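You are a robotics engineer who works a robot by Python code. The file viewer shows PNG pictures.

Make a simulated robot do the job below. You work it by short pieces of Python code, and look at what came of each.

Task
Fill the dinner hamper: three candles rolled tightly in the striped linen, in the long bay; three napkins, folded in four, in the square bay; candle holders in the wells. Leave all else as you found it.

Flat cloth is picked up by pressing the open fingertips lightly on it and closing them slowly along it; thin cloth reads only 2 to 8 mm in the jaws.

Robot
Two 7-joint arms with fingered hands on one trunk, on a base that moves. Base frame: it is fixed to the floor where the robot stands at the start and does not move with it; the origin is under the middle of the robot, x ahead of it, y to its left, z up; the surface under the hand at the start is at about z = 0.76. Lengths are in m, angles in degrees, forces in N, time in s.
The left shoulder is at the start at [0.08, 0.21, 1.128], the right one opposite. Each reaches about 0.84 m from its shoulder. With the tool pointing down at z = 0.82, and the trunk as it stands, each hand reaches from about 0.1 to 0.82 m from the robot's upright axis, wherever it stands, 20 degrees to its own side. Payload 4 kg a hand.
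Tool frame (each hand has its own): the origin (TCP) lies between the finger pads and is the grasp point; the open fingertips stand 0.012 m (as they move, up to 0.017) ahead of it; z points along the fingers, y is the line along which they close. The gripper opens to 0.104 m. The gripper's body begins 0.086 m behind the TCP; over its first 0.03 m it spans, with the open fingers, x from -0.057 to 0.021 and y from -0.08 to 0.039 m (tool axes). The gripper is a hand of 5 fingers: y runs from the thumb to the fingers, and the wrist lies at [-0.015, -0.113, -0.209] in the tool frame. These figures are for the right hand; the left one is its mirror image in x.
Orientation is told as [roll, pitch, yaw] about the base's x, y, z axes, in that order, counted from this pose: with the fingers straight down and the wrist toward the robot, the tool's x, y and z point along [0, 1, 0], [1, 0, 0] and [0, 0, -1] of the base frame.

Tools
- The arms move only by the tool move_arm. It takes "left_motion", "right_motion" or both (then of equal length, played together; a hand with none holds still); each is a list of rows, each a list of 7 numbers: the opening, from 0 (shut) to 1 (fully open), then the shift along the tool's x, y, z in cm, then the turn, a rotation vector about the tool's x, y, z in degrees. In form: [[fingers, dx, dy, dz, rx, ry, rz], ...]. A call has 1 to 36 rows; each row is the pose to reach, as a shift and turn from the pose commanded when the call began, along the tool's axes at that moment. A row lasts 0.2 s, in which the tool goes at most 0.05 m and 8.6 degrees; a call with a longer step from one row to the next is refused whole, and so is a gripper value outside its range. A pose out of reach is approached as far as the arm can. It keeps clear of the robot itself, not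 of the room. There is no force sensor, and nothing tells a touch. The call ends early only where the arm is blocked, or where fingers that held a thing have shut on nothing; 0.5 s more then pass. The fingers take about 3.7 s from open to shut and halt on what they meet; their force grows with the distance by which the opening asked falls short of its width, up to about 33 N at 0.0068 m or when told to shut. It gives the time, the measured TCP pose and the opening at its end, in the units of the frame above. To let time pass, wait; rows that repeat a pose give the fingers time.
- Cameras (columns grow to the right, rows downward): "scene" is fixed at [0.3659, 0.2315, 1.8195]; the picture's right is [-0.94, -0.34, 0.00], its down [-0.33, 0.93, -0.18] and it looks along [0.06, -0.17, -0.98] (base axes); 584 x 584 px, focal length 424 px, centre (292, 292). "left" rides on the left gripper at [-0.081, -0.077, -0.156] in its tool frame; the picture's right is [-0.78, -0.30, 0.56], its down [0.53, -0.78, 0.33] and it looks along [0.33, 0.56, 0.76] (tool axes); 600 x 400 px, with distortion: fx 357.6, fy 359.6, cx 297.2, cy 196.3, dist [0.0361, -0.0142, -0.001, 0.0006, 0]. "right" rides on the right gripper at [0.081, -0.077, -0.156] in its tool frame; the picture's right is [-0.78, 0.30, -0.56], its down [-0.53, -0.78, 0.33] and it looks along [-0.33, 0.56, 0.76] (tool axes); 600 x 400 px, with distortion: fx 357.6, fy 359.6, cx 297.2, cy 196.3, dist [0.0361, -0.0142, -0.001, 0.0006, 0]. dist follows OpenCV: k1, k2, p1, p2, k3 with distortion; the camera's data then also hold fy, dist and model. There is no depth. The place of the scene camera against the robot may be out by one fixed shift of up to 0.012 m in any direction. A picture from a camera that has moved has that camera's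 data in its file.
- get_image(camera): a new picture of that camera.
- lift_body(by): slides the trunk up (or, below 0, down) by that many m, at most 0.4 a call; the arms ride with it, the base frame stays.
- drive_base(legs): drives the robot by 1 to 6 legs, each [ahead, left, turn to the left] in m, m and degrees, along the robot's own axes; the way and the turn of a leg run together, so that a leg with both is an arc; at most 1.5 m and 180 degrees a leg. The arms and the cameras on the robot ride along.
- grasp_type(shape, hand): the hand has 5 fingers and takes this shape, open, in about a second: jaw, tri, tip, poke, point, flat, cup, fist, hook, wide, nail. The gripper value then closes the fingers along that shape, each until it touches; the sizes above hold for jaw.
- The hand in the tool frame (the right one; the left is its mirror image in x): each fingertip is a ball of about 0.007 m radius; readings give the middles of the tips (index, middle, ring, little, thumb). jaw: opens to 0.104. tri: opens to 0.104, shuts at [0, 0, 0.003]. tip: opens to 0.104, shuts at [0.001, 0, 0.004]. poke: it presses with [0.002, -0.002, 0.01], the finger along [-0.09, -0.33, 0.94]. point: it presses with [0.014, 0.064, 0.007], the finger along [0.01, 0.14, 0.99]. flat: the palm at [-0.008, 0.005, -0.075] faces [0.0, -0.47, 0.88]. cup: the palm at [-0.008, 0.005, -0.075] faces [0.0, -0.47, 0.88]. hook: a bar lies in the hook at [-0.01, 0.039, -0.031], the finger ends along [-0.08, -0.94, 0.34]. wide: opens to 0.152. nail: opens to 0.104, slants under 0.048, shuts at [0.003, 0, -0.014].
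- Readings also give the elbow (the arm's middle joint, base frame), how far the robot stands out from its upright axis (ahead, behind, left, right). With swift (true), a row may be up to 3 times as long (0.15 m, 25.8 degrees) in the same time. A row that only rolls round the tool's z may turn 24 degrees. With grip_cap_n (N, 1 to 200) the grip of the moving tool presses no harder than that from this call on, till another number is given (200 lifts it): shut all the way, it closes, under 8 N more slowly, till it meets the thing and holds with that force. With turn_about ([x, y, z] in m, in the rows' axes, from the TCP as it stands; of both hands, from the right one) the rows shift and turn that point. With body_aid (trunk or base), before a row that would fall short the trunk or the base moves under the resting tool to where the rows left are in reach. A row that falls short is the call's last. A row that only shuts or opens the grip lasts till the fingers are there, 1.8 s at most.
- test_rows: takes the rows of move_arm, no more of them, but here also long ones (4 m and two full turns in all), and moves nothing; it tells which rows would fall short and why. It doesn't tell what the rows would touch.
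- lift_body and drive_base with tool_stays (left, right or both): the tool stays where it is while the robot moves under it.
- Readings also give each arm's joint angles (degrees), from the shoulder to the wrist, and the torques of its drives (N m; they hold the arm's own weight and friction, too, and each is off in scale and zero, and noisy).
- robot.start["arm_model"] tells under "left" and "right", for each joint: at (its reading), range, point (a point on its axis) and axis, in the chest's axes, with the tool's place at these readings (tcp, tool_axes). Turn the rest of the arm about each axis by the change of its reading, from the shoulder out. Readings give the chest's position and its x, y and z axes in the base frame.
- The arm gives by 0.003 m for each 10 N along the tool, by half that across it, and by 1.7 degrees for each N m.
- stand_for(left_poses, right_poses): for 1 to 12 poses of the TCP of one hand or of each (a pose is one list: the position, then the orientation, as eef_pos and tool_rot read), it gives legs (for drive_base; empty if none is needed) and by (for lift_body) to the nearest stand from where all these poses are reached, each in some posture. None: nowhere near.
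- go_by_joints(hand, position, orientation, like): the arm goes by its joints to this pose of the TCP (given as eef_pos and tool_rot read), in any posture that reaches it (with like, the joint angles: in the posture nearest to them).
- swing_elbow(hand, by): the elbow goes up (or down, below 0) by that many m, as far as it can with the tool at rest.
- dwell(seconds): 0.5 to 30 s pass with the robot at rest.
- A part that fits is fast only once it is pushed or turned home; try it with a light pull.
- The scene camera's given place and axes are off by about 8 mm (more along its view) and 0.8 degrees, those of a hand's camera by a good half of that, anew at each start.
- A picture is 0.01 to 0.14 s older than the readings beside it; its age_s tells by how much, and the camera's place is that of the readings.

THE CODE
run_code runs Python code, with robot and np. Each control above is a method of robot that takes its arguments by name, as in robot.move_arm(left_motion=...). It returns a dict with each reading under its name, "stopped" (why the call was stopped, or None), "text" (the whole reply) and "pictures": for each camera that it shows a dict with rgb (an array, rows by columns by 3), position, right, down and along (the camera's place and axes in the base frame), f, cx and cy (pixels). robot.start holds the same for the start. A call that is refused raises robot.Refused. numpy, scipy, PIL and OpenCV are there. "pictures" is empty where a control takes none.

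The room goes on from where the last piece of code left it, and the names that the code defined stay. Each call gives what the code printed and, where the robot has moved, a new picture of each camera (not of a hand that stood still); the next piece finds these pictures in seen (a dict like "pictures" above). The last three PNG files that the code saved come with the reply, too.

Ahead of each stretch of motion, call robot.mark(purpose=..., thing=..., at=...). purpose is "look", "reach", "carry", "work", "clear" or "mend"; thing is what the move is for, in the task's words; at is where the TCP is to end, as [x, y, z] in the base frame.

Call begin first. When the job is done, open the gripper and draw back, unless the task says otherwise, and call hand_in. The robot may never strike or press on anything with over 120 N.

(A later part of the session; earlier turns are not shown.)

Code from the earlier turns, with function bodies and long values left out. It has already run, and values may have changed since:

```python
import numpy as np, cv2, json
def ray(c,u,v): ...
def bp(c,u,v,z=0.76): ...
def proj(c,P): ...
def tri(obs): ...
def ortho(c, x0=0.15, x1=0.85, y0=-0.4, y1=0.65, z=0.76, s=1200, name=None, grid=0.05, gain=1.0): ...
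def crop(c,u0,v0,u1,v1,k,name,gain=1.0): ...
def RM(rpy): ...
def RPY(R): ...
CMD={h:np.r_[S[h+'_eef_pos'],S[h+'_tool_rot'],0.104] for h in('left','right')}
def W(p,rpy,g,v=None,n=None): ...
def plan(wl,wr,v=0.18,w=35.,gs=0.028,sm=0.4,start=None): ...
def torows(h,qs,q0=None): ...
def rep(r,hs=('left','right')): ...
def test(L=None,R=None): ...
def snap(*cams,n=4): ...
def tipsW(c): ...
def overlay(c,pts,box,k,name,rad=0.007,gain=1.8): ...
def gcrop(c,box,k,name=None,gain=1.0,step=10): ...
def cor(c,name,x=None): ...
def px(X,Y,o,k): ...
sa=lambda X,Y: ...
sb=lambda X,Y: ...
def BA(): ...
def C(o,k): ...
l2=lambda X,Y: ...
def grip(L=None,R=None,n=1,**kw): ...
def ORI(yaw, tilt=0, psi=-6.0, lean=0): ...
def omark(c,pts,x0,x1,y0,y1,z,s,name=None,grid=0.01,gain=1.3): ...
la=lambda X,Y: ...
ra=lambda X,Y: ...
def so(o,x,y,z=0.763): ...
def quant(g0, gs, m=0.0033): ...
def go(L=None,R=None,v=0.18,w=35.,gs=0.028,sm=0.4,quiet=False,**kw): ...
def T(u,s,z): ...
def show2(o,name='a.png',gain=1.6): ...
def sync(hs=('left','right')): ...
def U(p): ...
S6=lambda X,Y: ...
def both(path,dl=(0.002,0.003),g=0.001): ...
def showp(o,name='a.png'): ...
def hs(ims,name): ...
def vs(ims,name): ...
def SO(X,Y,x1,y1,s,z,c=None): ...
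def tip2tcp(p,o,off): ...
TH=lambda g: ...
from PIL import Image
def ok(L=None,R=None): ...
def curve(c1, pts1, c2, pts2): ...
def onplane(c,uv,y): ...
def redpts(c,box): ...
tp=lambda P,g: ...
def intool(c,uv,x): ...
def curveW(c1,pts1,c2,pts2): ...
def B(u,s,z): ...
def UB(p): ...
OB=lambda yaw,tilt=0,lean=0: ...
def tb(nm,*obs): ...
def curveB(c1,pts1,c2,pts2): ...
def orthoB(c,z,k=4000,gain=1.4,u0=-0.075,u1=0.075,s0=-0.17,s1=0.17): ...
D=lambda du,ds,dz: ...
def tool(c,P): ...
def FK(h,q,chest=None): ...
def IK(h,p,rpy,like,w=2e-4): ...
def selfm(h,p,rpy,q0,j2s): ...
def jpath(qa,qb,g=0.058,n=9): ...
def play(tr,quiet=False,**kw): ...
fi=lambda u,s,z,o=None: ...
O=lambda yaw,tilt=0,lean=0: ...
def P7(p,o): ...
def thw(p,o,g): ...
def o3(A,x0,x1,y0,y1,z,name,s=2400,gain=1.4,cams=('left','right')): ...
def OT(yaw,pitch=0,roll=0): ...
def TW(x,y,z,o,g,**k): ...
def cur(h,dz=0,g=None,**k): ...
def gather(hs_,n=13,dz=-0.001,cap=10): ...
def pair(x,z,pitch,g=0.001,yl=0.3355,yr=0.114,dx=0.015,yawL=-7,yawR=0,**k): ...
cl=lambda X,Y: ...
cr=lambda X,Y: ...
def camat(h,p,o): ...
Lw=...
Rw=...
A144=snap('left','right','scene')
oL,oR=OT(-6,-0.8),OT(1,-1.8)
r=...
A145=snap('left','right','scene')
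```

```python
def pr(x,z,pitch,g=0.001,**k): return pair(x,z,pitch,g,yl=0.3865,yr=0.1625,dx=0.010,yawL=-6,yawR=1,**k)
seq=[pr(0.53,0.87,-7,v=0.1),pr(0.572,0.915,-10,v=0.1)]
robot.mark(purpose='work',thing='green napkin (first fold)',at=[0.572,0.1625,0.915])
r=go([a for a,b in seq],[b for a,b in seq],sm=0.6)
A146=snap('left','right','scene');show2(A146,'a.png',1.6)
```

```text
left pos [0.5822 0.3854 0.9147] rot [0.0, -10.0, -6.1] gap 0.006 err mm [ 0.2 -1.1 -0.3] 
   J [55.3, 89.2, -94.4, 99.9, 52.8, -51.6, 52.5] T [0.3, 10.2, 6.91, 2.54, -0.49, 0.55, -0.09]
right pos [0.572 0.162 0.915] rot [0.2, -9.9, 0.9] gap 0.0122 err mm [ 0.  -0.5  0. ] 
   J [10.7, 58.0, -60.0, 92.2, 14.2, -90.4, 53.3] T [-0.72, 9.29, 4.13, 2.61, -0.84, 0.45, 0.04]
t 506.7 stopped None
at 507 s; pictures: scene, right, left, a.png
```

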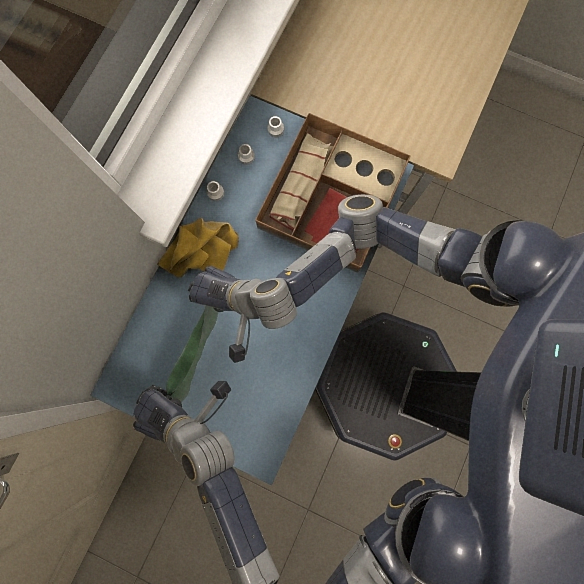

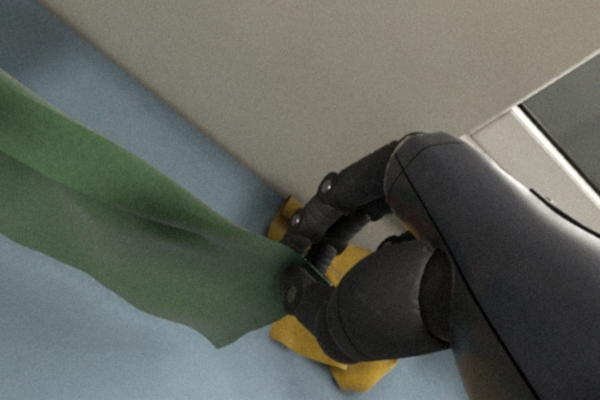

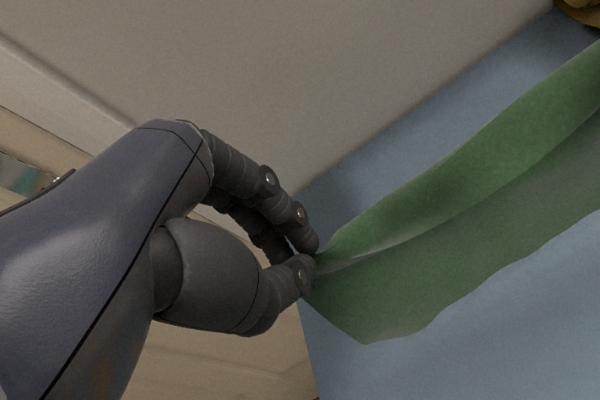

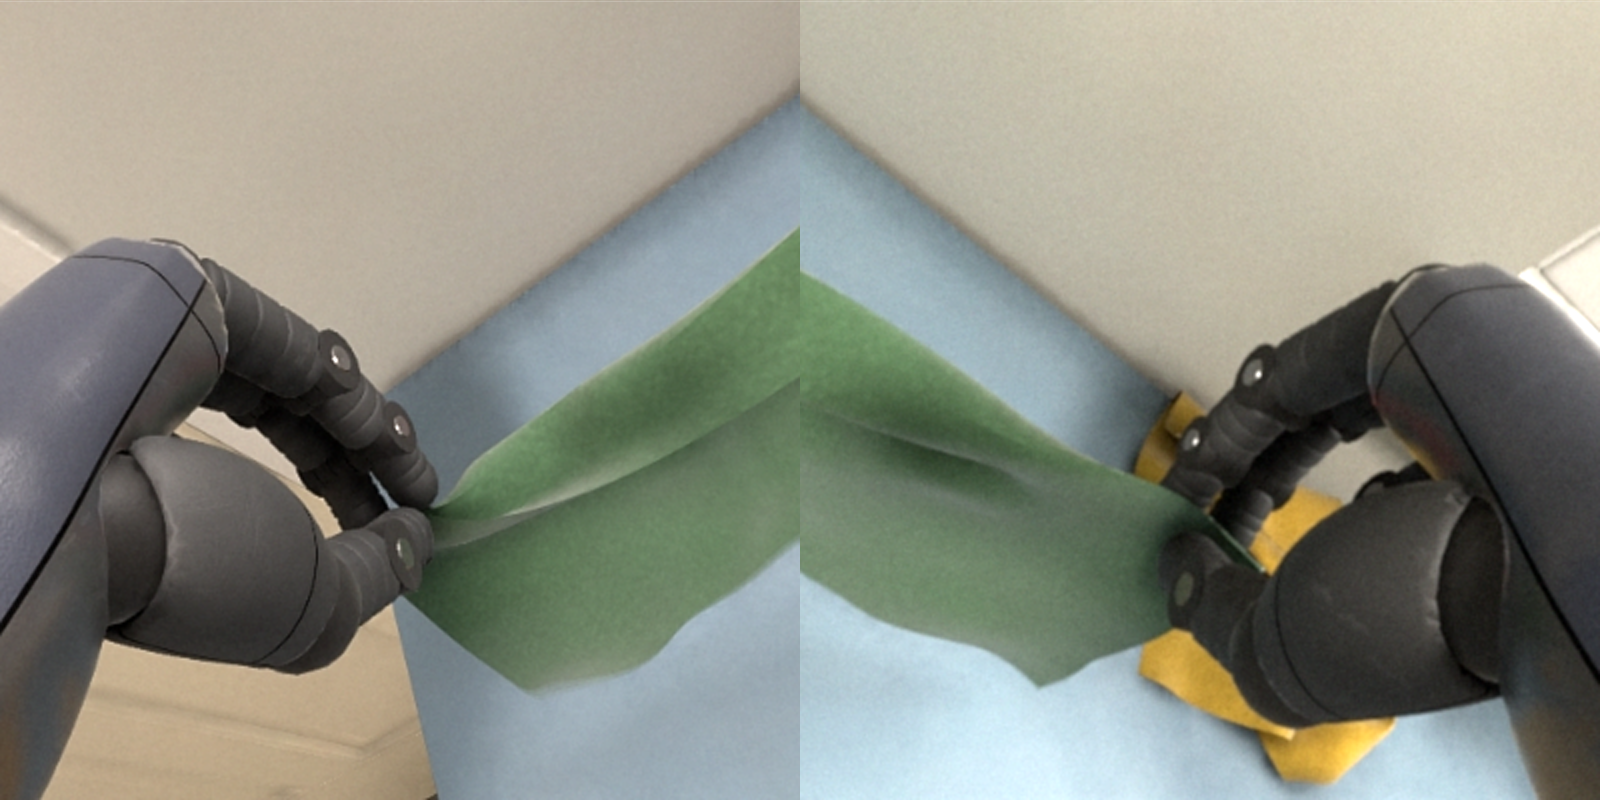

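```python
seq=[pr(0.553,0.893,-11),pr(0.52,0.868,-14),pr(0.475,0.825,-19),pr(0.443,0.789,-23),pr(0.427,0.7765,-24,v=0.05)]
print(ok([a for a,b in seq],[b for a,b in seq]))
r=go([a for a,b in seq],[b for a,b in seq],v=0.09,sm=0.4)
A147=snap('left','right','scene');show2(A147,'a.png',1.6);ortho(A147['scene'],0.38,0.62,0.08,0.46,0.766,3000,'s.png',grid=0.02,gain=2.0)
```

```text
OK
left pos [0.4373 0.3854 0.7765] rot [-0.3, -24.2, -5.8] gap 0.006 err mm [ 0.3 -1.1  0. ] 
   J [95.7, 54.8, -131.9, 119.4, -19.1, -38.8, 70.7] T [-1.09, 5.03, 4.37, 6.97, -0.53, 0.31, -0.1]
right pos [0.4271 0.1619 0.776 ] rot [-0.1, -23.8, 1.0] gap 0.0122 err mm [ 0.1 -0.6 -0.5] 
   J [39.9, 27.5, -110.6, 109.1, -33.0, -81.7, 76.1] T [-0.55, 2.84, 2.6, 4.27, -1.1, 0.19, -0.05]
t 511.4 stopped None
at 511 s; pictures: scene, right, left, a.png, s.png
```

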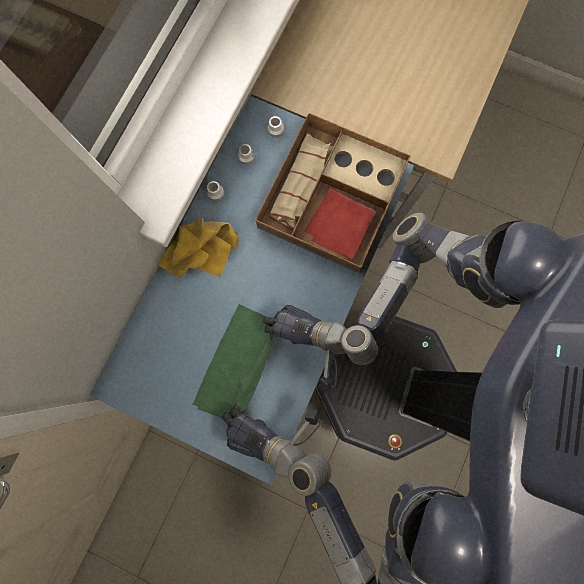

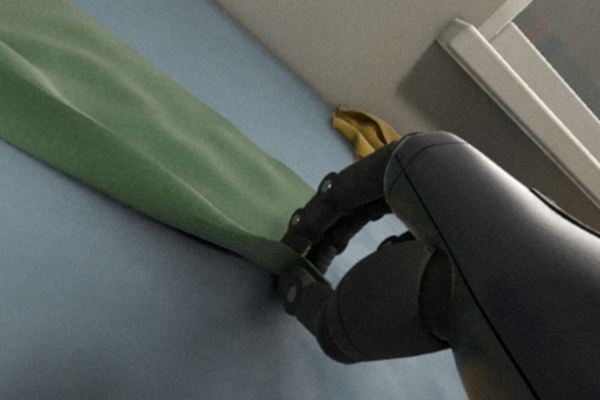

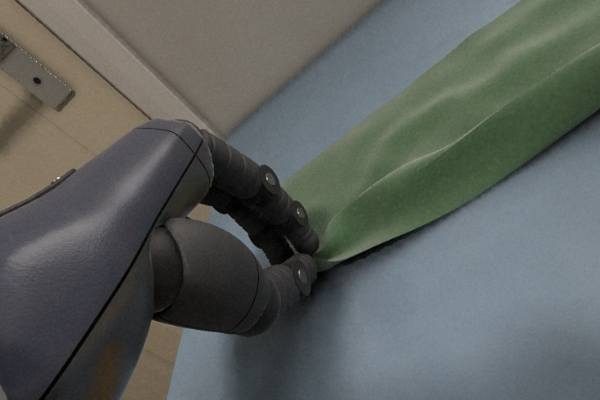

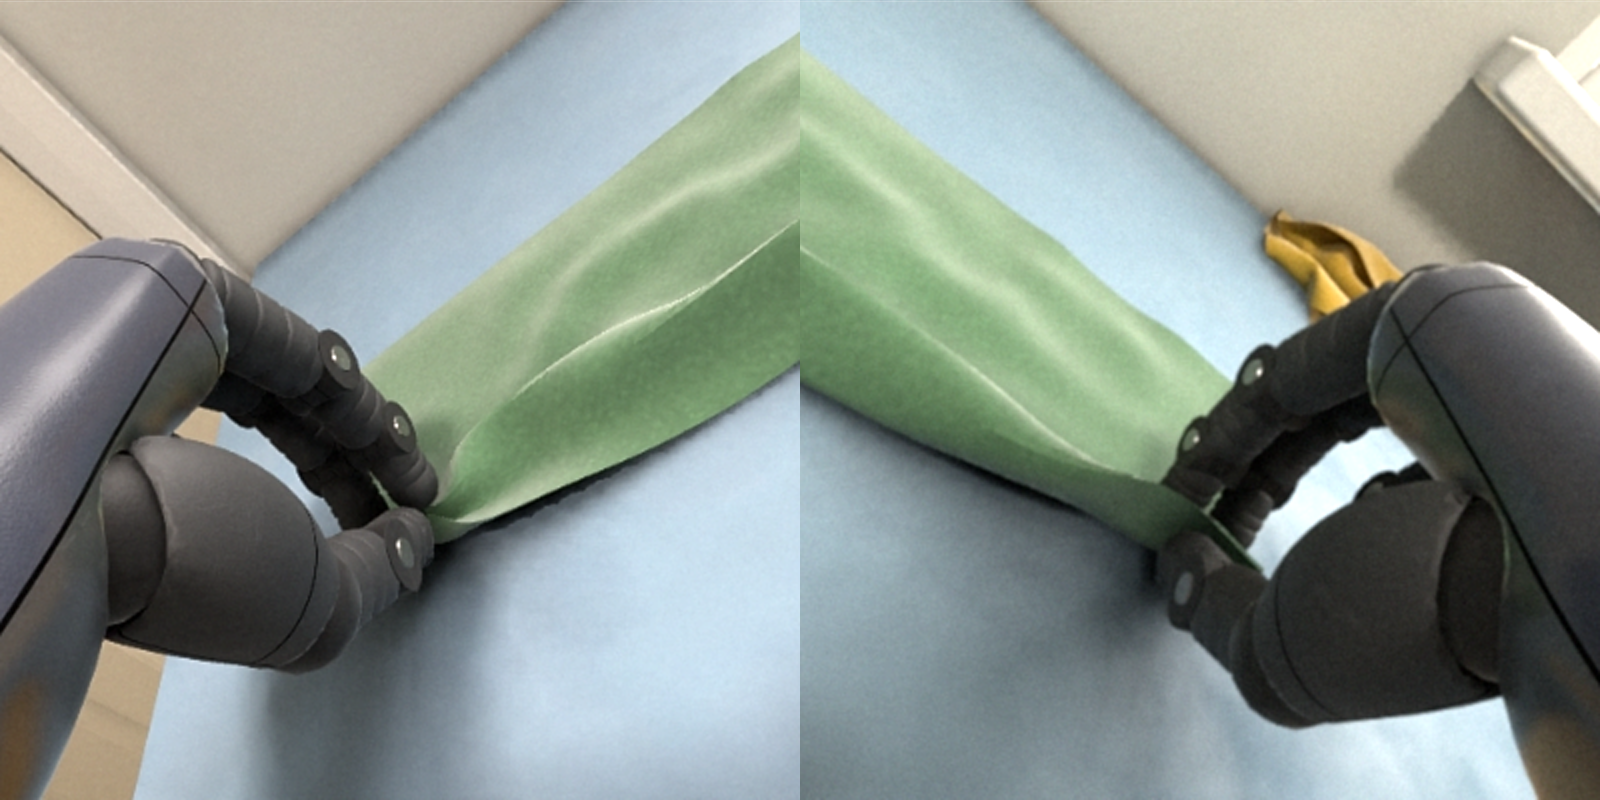

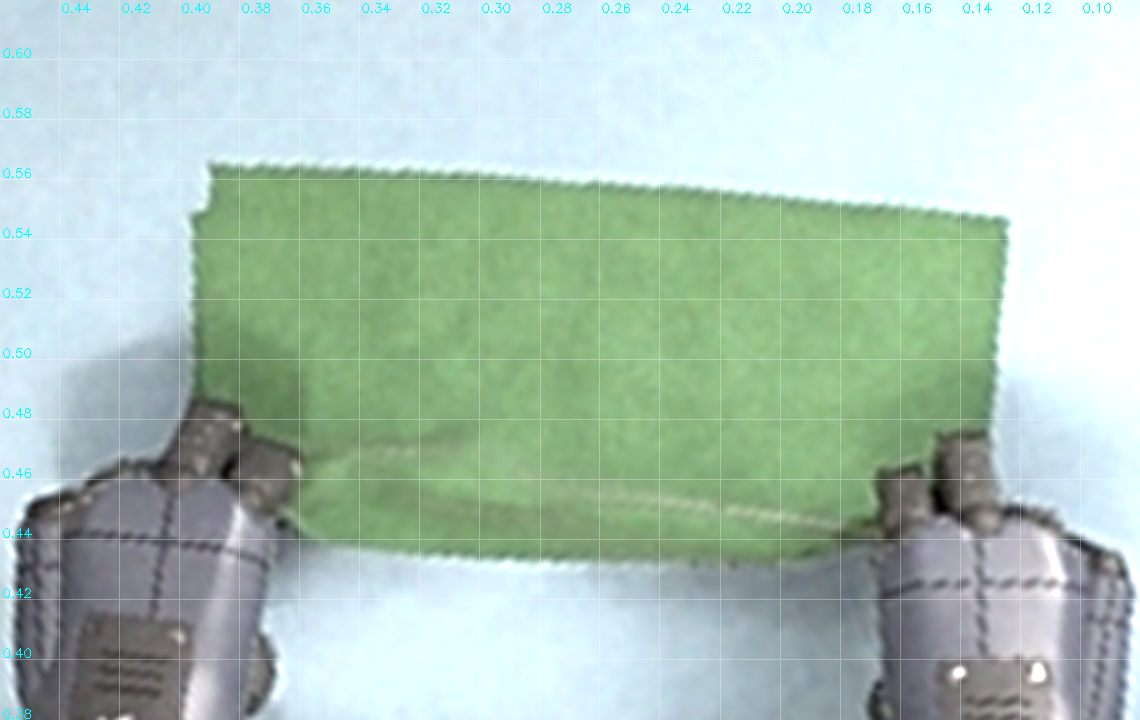

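```python
l0,r0=CMD['left'].copy(),CMD['right'].copy()
robot.mark(purpose='clear',thing='green napkin',at=[0.407,0.16,0.80])
Lw=[W(l0[:3]+[0,0,0.005],l0[3:6],0.028,n=5),W(l0[:3]+[-0.016,0.004,0.024],l0[3:6],0.03,v=0.08)]
Rw=[W(r0[:3]+[0,0,0.005],r0[3:6],0.028,n=5),W(r0[:3]+[-0.016,-0.002,0.024],r0[3:6],0.034,v=0.08)]
Lw2=[W((0.43,0.425,0.84),OT(-22,-28),0.03),W((0.445,0.455,0.855),OT(-40,-32),0.03),W((0.45,0.46,0.855),OT(-42,-32),0.03)]
Rw2=[W((0.44,0.20,0.835),OT(35,-13),0.05),W((0.485,0.27,0.815),OT(82,-1),0.06),W((0.485,0.272,0.797),OT(87,-0.4),0.06)]
print(ok(Lw+Lw2,Rw+Rw2))
r=go(Lw,Rw,v=0.1,sm=0.2)
A148=snap('left','right','scene');show2(A148,'a.png',1.6);ortho(A148['scene'],0.38,0.62,0.08,0.46,0.766,3000,'s.png',grid=0.02,gain=2.0)
```

```text
OK
left pos [0.4205 0.3891 0.8002] rot [-0.2, -24.1, -5.9] gap 0.0307 err mm [-0.5 -1.4 -0.3] 
   J [97.0, 60.0, -132.7, 125.4, -17.9, -40.8, 72.5] T [-0.1, 4.27, 4.0, 6.67, -0.68, 0.35, -0.04]
right pos [0.4105 0.1596 0.8001] rot [-0.1, -23.8, 1.0] gap 0.0325 err mm [-0.5 -0.9 -0.4] 
   J [39.9, 27.1, -111.0, 114.7, -33.2, -86.6, 73.1] T [-0.94, 2.7, 3.0, 3.84, -1.12, 0.19, -0.05]
t 513.9 stopped None
at 514 s; pictures: scene, right, left, a.png, s.png
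```

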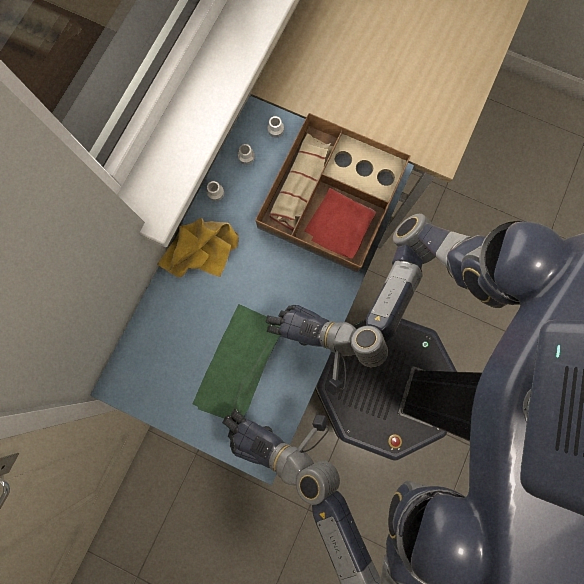

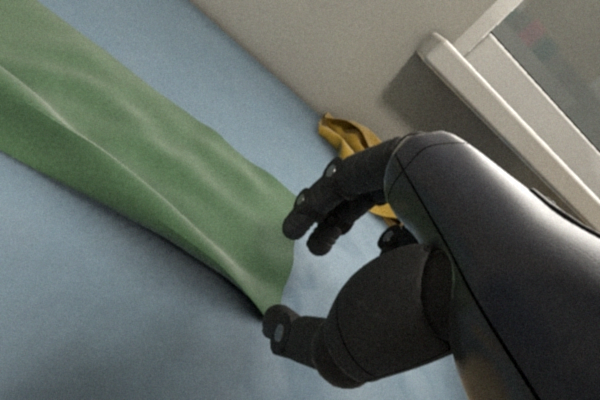

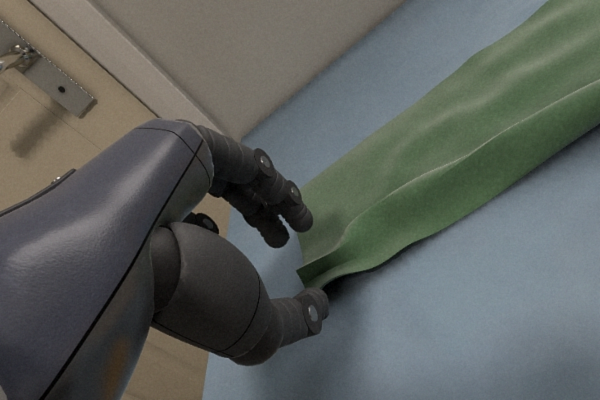

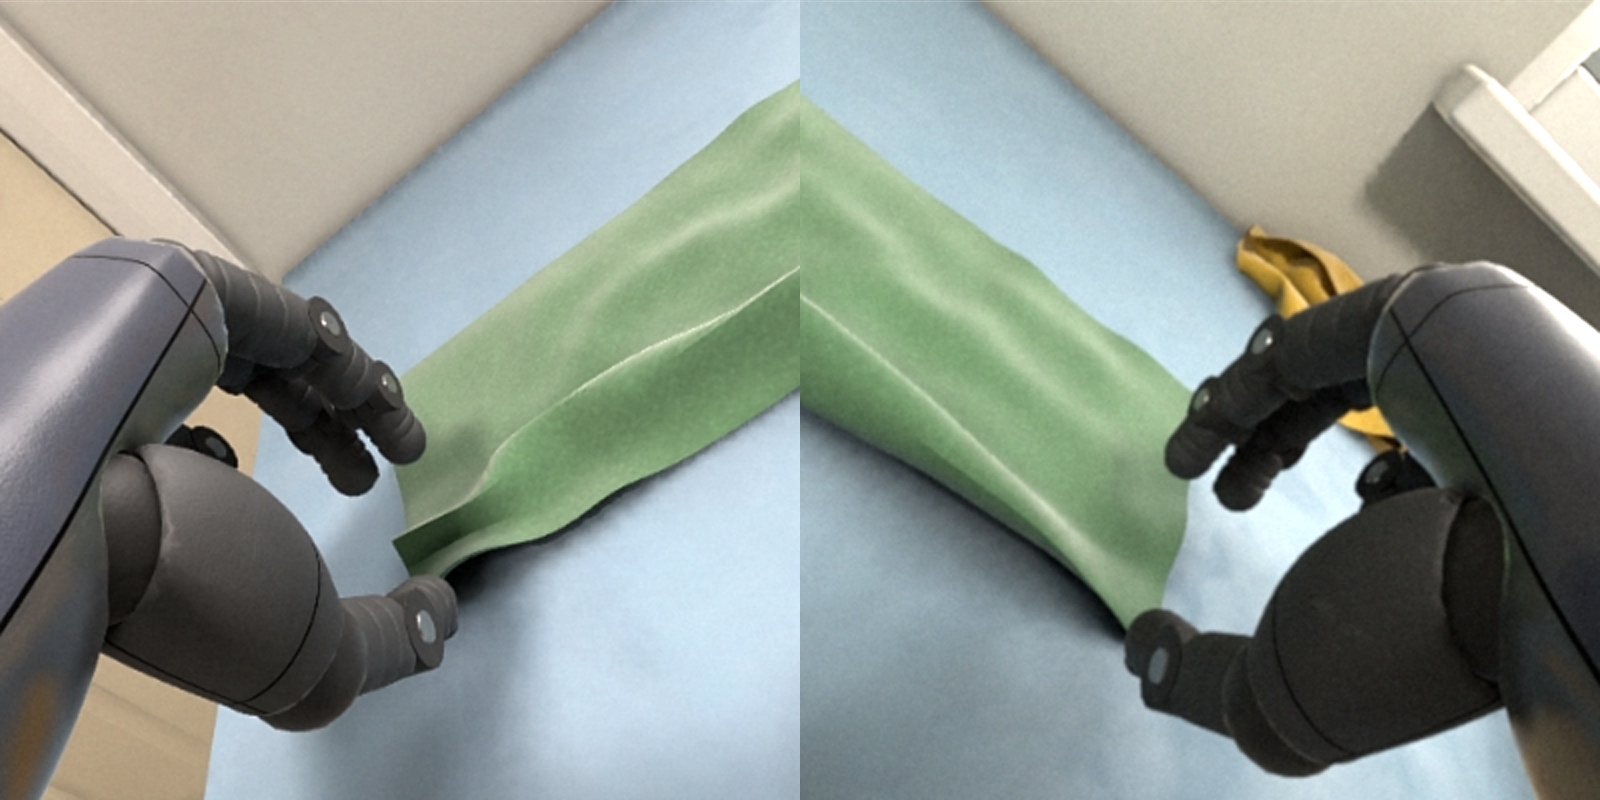

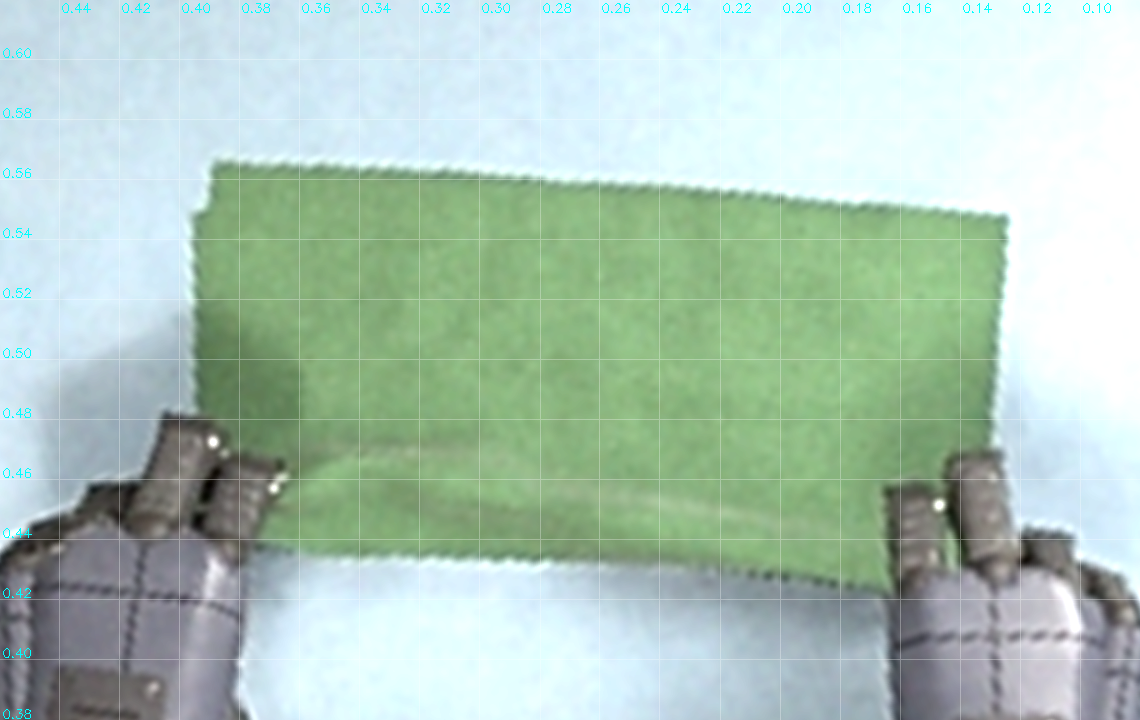

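```python
o=OT(86.5,-0.4)
Lw2=[W((0.43,0.425,0.84),OT(-22,-28),0.03),W((0.445,0.455,0.855),OT(-40,-32),0.03),W((0.45,0.46,0.855),OT(-42,-32),0.03),W((0.45,0.46,0.855),OT(-42,-32),0.03)]
Rw2=[W((0.44,0.20,0.835),OT(35,-13),0.05),W((0.481,0.27,0.815),OT(82,-1),0.06),W((0.481,0.272,0.792),o,0.06),W((0.481,0.272,0.7708),o,0.06,v=0.04)]
robot.mark(purpose='reach',thing='green napkin (middle, second fold)',at=[0.481,0.272,0.7708])
r=go(Lw2,Rw2,w=40,sm=0.3)
robot.mark(purpose='work',thing='green napkin (second fold)',at=[0.481,0.272,0.82])
r=go(None,[W((0.481,0.272,0.7702),o,0.03,n=7)],sm=0.0001,grip_cap_n=10)
A149=snap('left','right','scene');gcrop(A149['left'],(300,0,600,320),3,'c.png',1.8,20);gcrop(A149['right'],(0,0,450,400),2,'d.png',1.8,50);ortho(A149['scene'],0.38,0.62,0.08,0.46,0.766,3000,'s.png',grid=0.02,gain=2.0)
```

```text
left pos [0.4499 0.4591 0.8548] rot [-0.2, -31.9, -42.0] gap 0.0307 err mm [-0.1 -0.9 -0.2] 
   J [93.9, 83.5, -118.2, 100.3, -9.1, 28.9, 73.8] T [-0.53, 8.01, 5.48, 3.04, 0.57, 0.43, -0.02]
right pos [0.4811 0.2718 0.7725] rot [0.1, -0.4, 86.8] gap 0.0593 err mm [ 0.1 -0.2  1.7] 
   J [10.6, 65.4, -85.6, 68.2, 87.2, -53.1, -37.2] T [-1.11, 9.31, 4.1, 1.35, 0.16, 0.24, -0.04]
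t 517.6 stopped None
right pos [0.4808 0.2726 0.7726] rot [0.1, -0.6, 86.7] gap 0.0307 err mm [-0.2  0.6  2.4] 
   J [10.6, 65.3, -85.5, 68.3, 87.2, -53.0, -37.1] T [-0.24, 8.21, 2.78, 1.32, -0.21, -0.07, -0.14]
t 520.5 stopped None
at 521 s; pictures: scene, right, left, c.png, d.png, s.png
```

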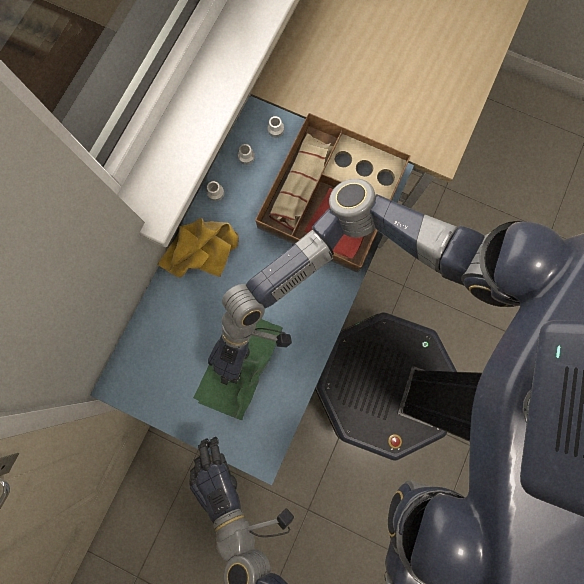

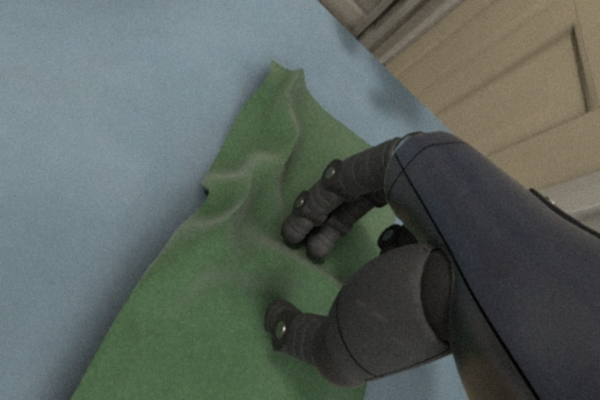

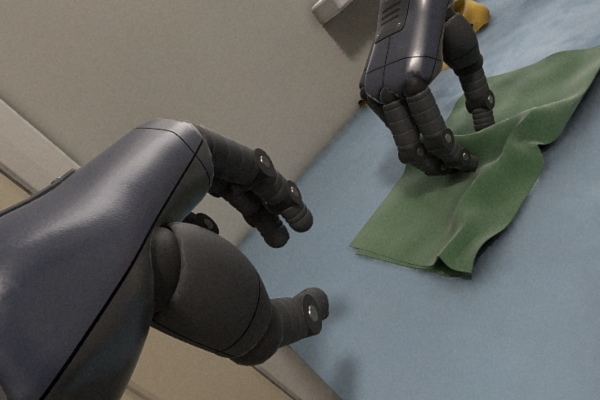

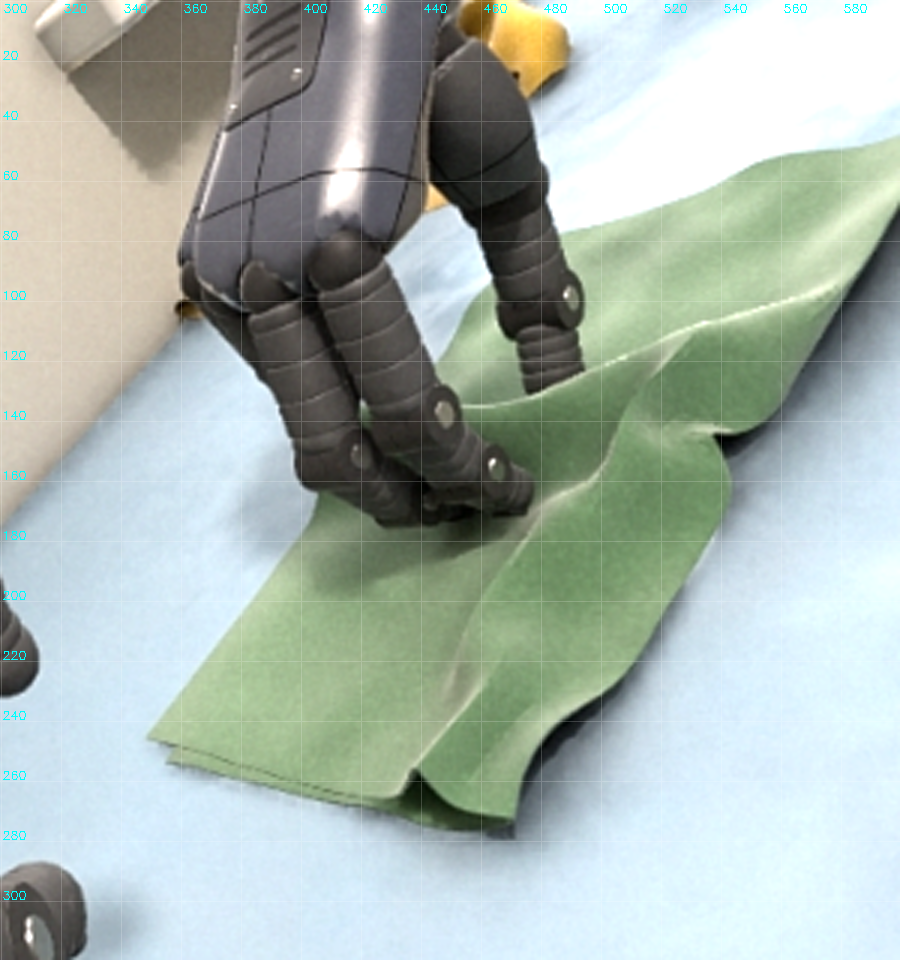

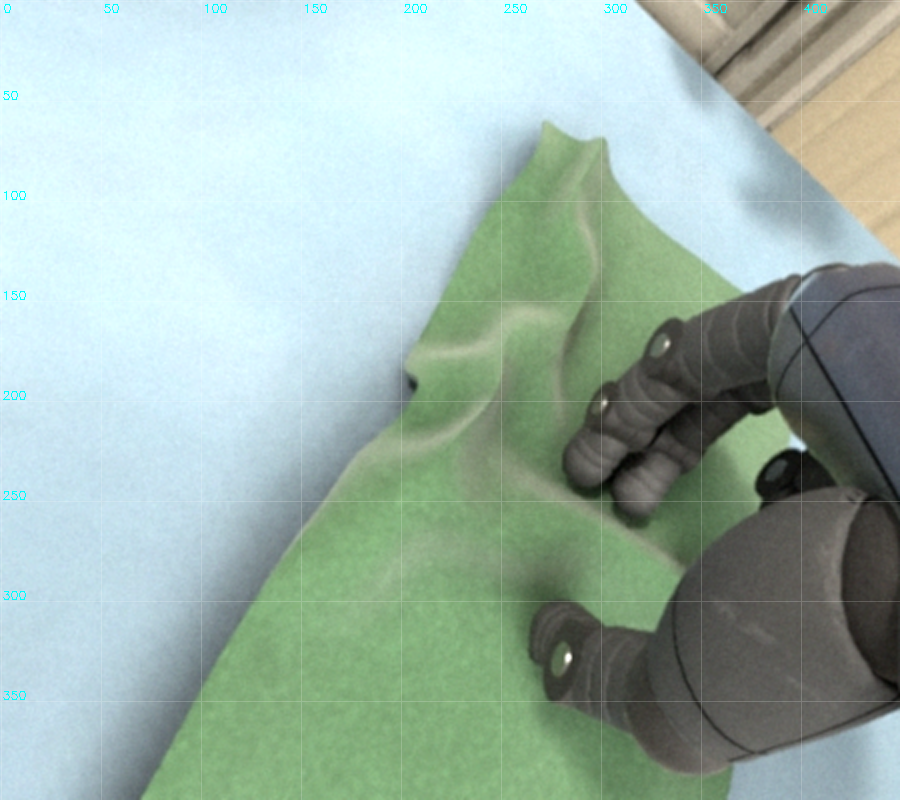

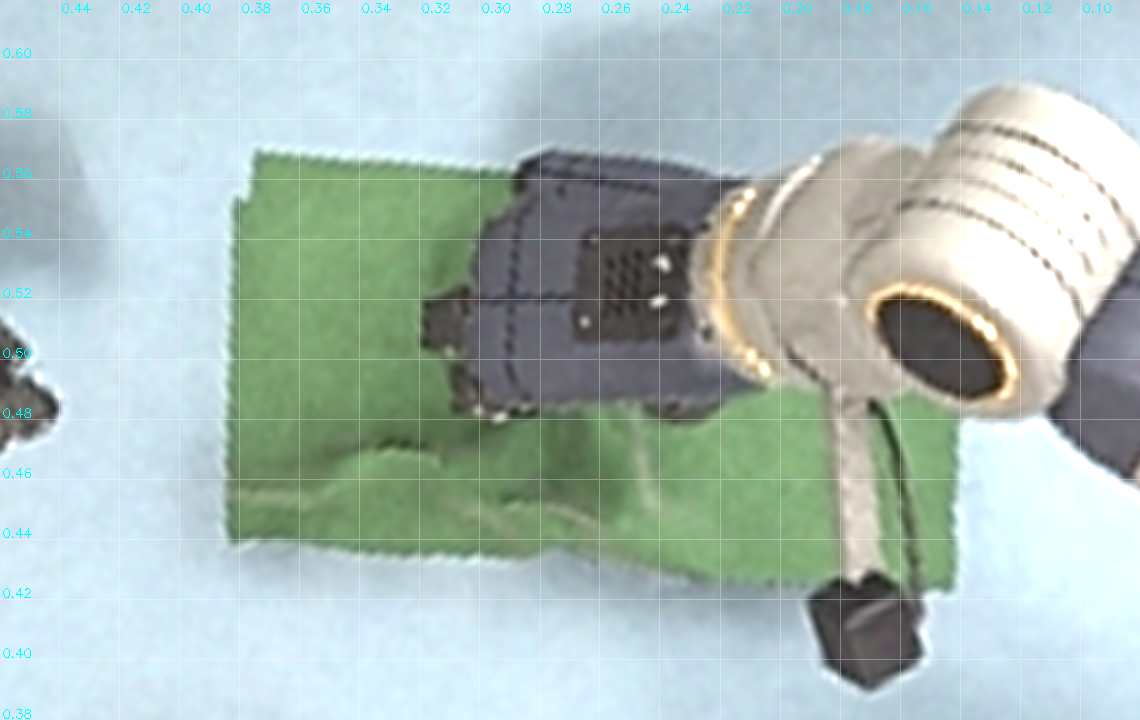

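```python
r=go(None,[W((0.481,0.272,0.7712),o,0.001,n=7)],sm=0.0001,grip_cap_n=10)
print(r['right_fingertips'])
if r['right_finger_gap']>0.003:
    r=go(None,[W((0.481,0.272,0.83),o,0.001,v=0.07)])
A150=snap('left','right','scene');gcrop(A150['left'],(300,0,600,320),3,'c.png',1.8,20);gcrop(A150['right'],(0,0,450,400),2,'d.png',1.8,50)
```

```text
right pos [0.4808 0.2716 0.7715] rot [0.2, -0.3, 86.8] gap 0.0148 err mm [-0.2 -0.4  0.3] 
   J [10.6, 65.3, -85.6, 68.2, 87.1, -53.1, -37.1] T [-0.53, 9.57, 4.7, 1.74, 0.1, 0.43, -0.02]
t 522.6 stopped None
[[0.0079, 0.0103, 0.0022], [-0.0097, 0.0128, 0.0029], [-0.0247, -0.0036, -0.0649], [-0.0374, -0.0045, -0.0703], [0.0022, -0.0096, 0.001]]
right pos [0.481  0.2712 0.8295] rot [0.2, -0.3, 86.8] gap 0.0057 err mm [ 0.  -0.8 -0.5] 
   J [11.5, 71.2, -82.8, 72.7, 88.8, -58.1, -32.1] T [-0.45, 10.14, 6.02, 1.41, 0.3, 0.57, -0.07]
t 524.3 stopped None
at 524 s; pictures: scene, right, c.png, d.png
```

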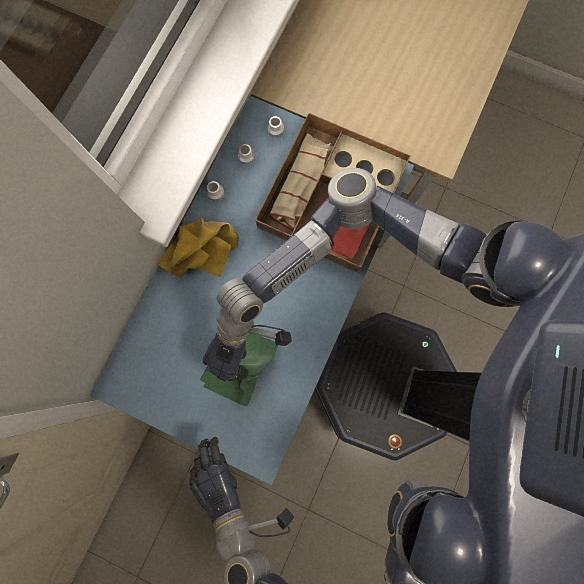

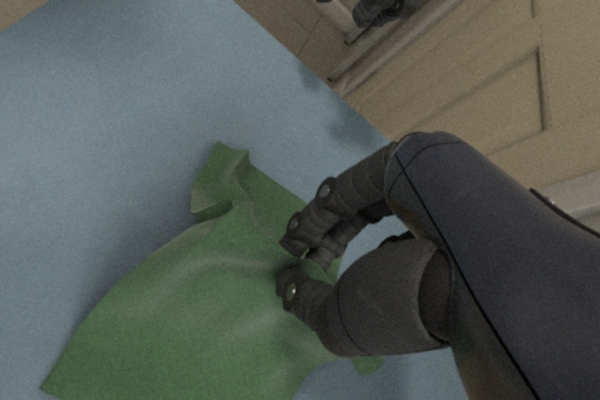

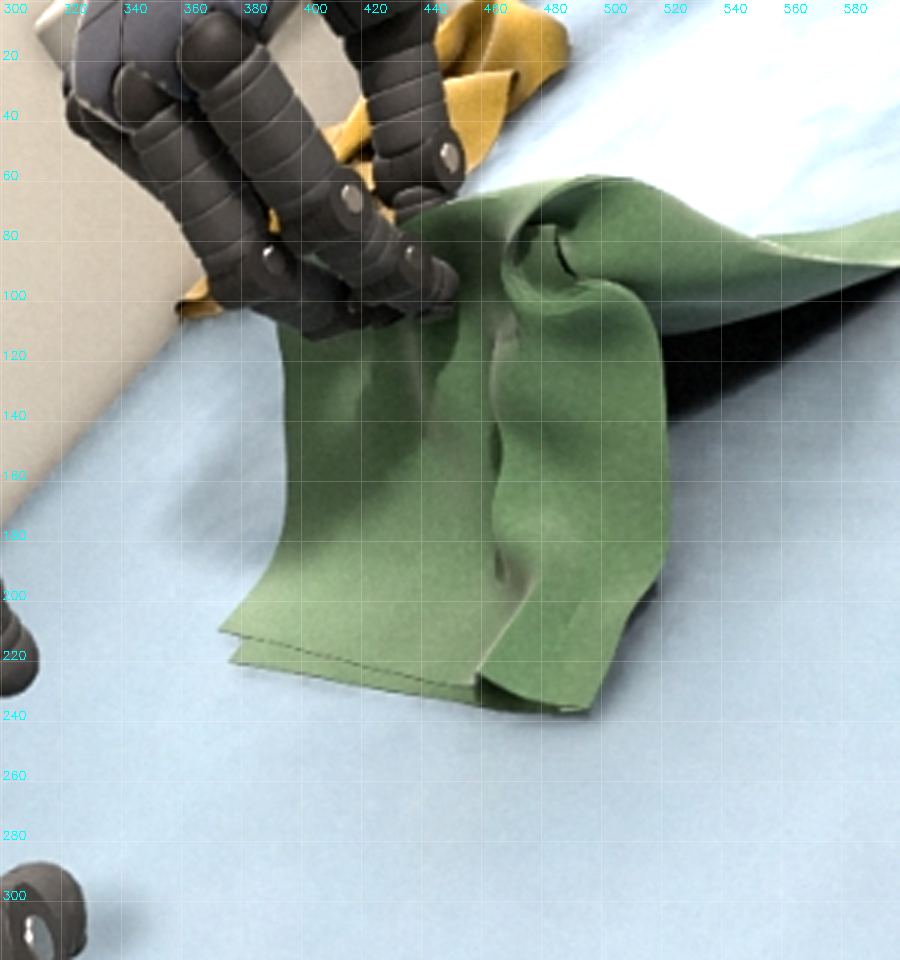

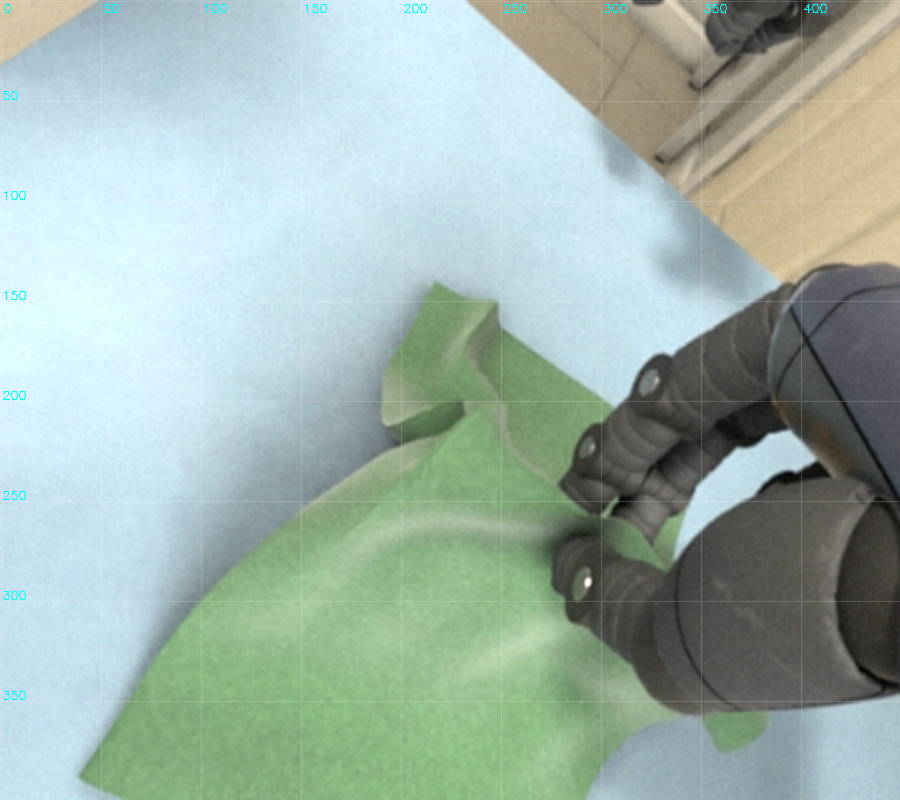

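```python
gcrop(A150['right'],(160,150,440,400),4,'d.png',2.0,20);gcrop(A150['scene'],(180,310,300,420),8,'s.png',2.4,10)
print([np.round(bp(A150['right'],375,368,z),3) for z in (0.763,0.79,0.81,0.83)])
print([np.round(bp(A150['right'],333,240,z),3) for z in (0.763,0.79,0.81,0.83)],[np.round(bp(A150['right'],39,388,z),3) for z in (0.763,0.77)])
print([np.round(bp(A150['left'],u,v,0.764),3) for u,v in ((372,210),(376,220),(496,237))],[np.round(bp(A149['left'],u,v,0.764),3) for u,v in ((349,246),(355,254),(471,274))])
```

```text
[array([0.608, 0.257, 0.763]), array([0.582, 0.25 , 0.79 ]), array([0.563, 0.245, 0.81 ]), array([0.544, 0.239, 0.83 ])]
[array([0.545, 0.337, 0.763]), array([0.527, 0.32 , 0.79 ]), array([0.513, 0.308, 0.81 ]), array([0.5  , 0.295, 0.83 ])] [array([0.405, 0.188, 0.763]), array([0.405, 0.189, 0.77 ])]
[array([0.561, 0.343, 0.764]), array([0.545, 0.355, 0.764]), array([0.428, 0.36 , 0.764])] [array([0.556, 0.389, 0.764]), array([0.541, 0.396, 0.764]), array([0.43 , 0.391, 0.764])]
at 524 s; pictures: d.png, s.png
```

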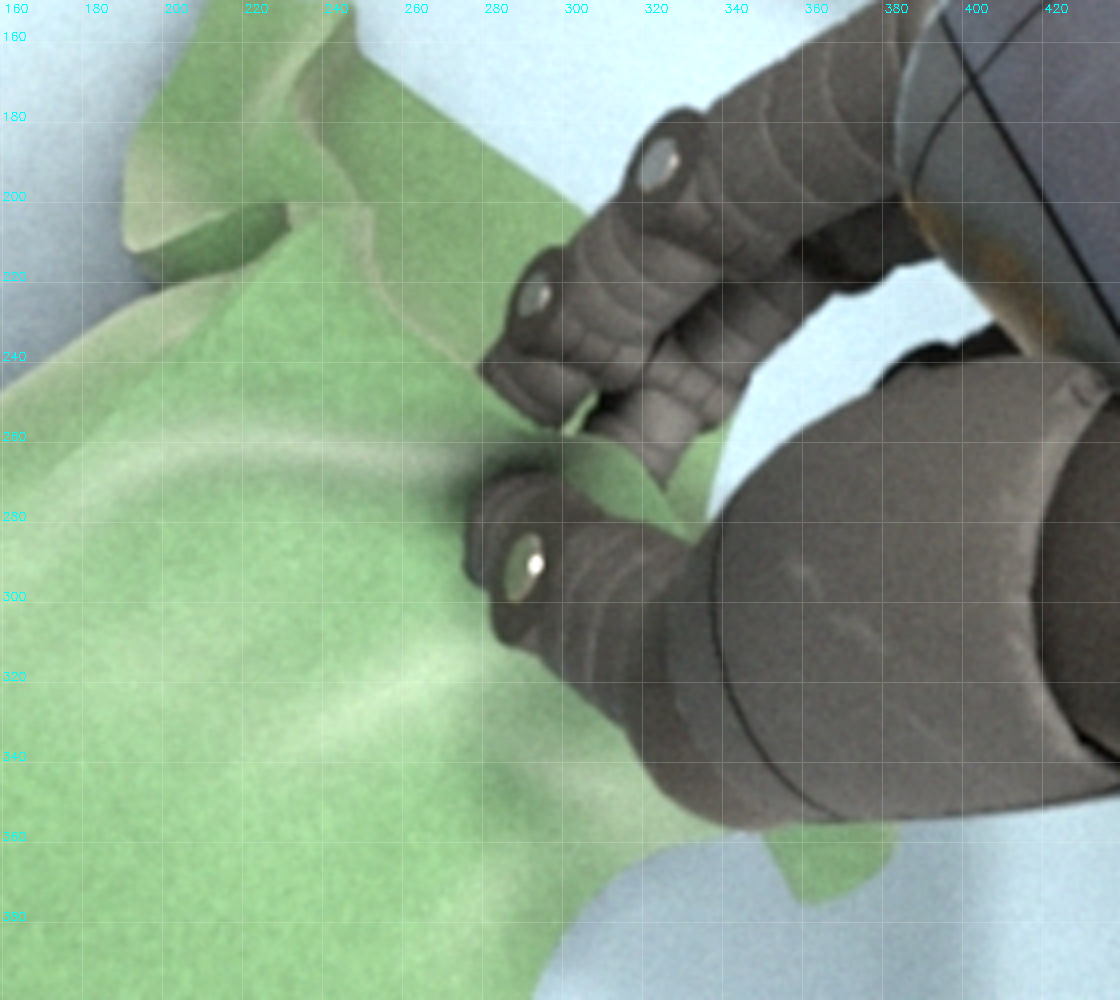

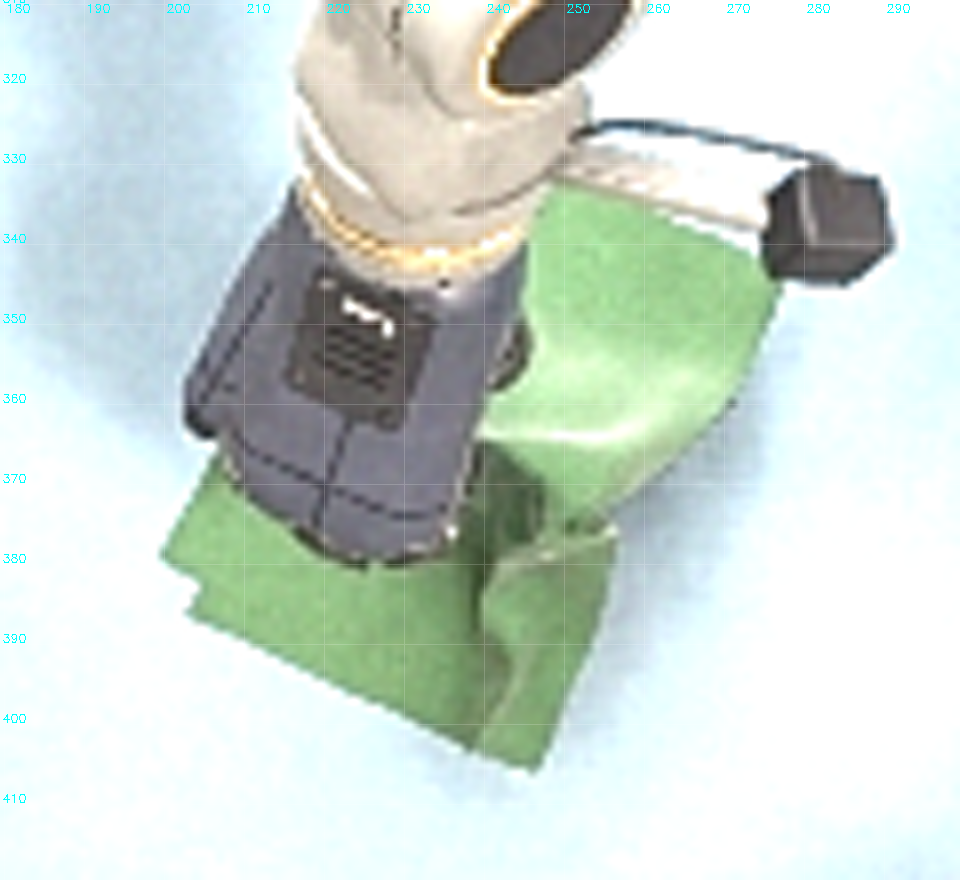

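```python
robot.mark(purpose='carry',thing='green napkin to the square bay',at=[0.356,-0.188,0.80])
r=go(None,[W((0.478,0.262,0.903),o,0.001,v=0.09)])
A151=snap('left','right','scene');gcrop(A151['left'],(300,0,600,320),3,'c.png',2.2,20);gcrop(A151['right'],(0,0,450,400),2,'d.png',1.8,50)
```

```text
right pos [0.4782 0.2612 0.903 ] rot [0.1, -0.3, 86.8] gap 0.0049 err mm [ 0.2 -0.8  0. ] 
   J [13.2, 78.4, -78.1, 77.1, 92.5, -65.1, -27.7] T [-0.81, 9.62, 6.03, 0.59, 0.3, 0.53, -0.06]
t 526.2 stopped None
at 527 s; pictures: scene, right, c.png, d.png
```

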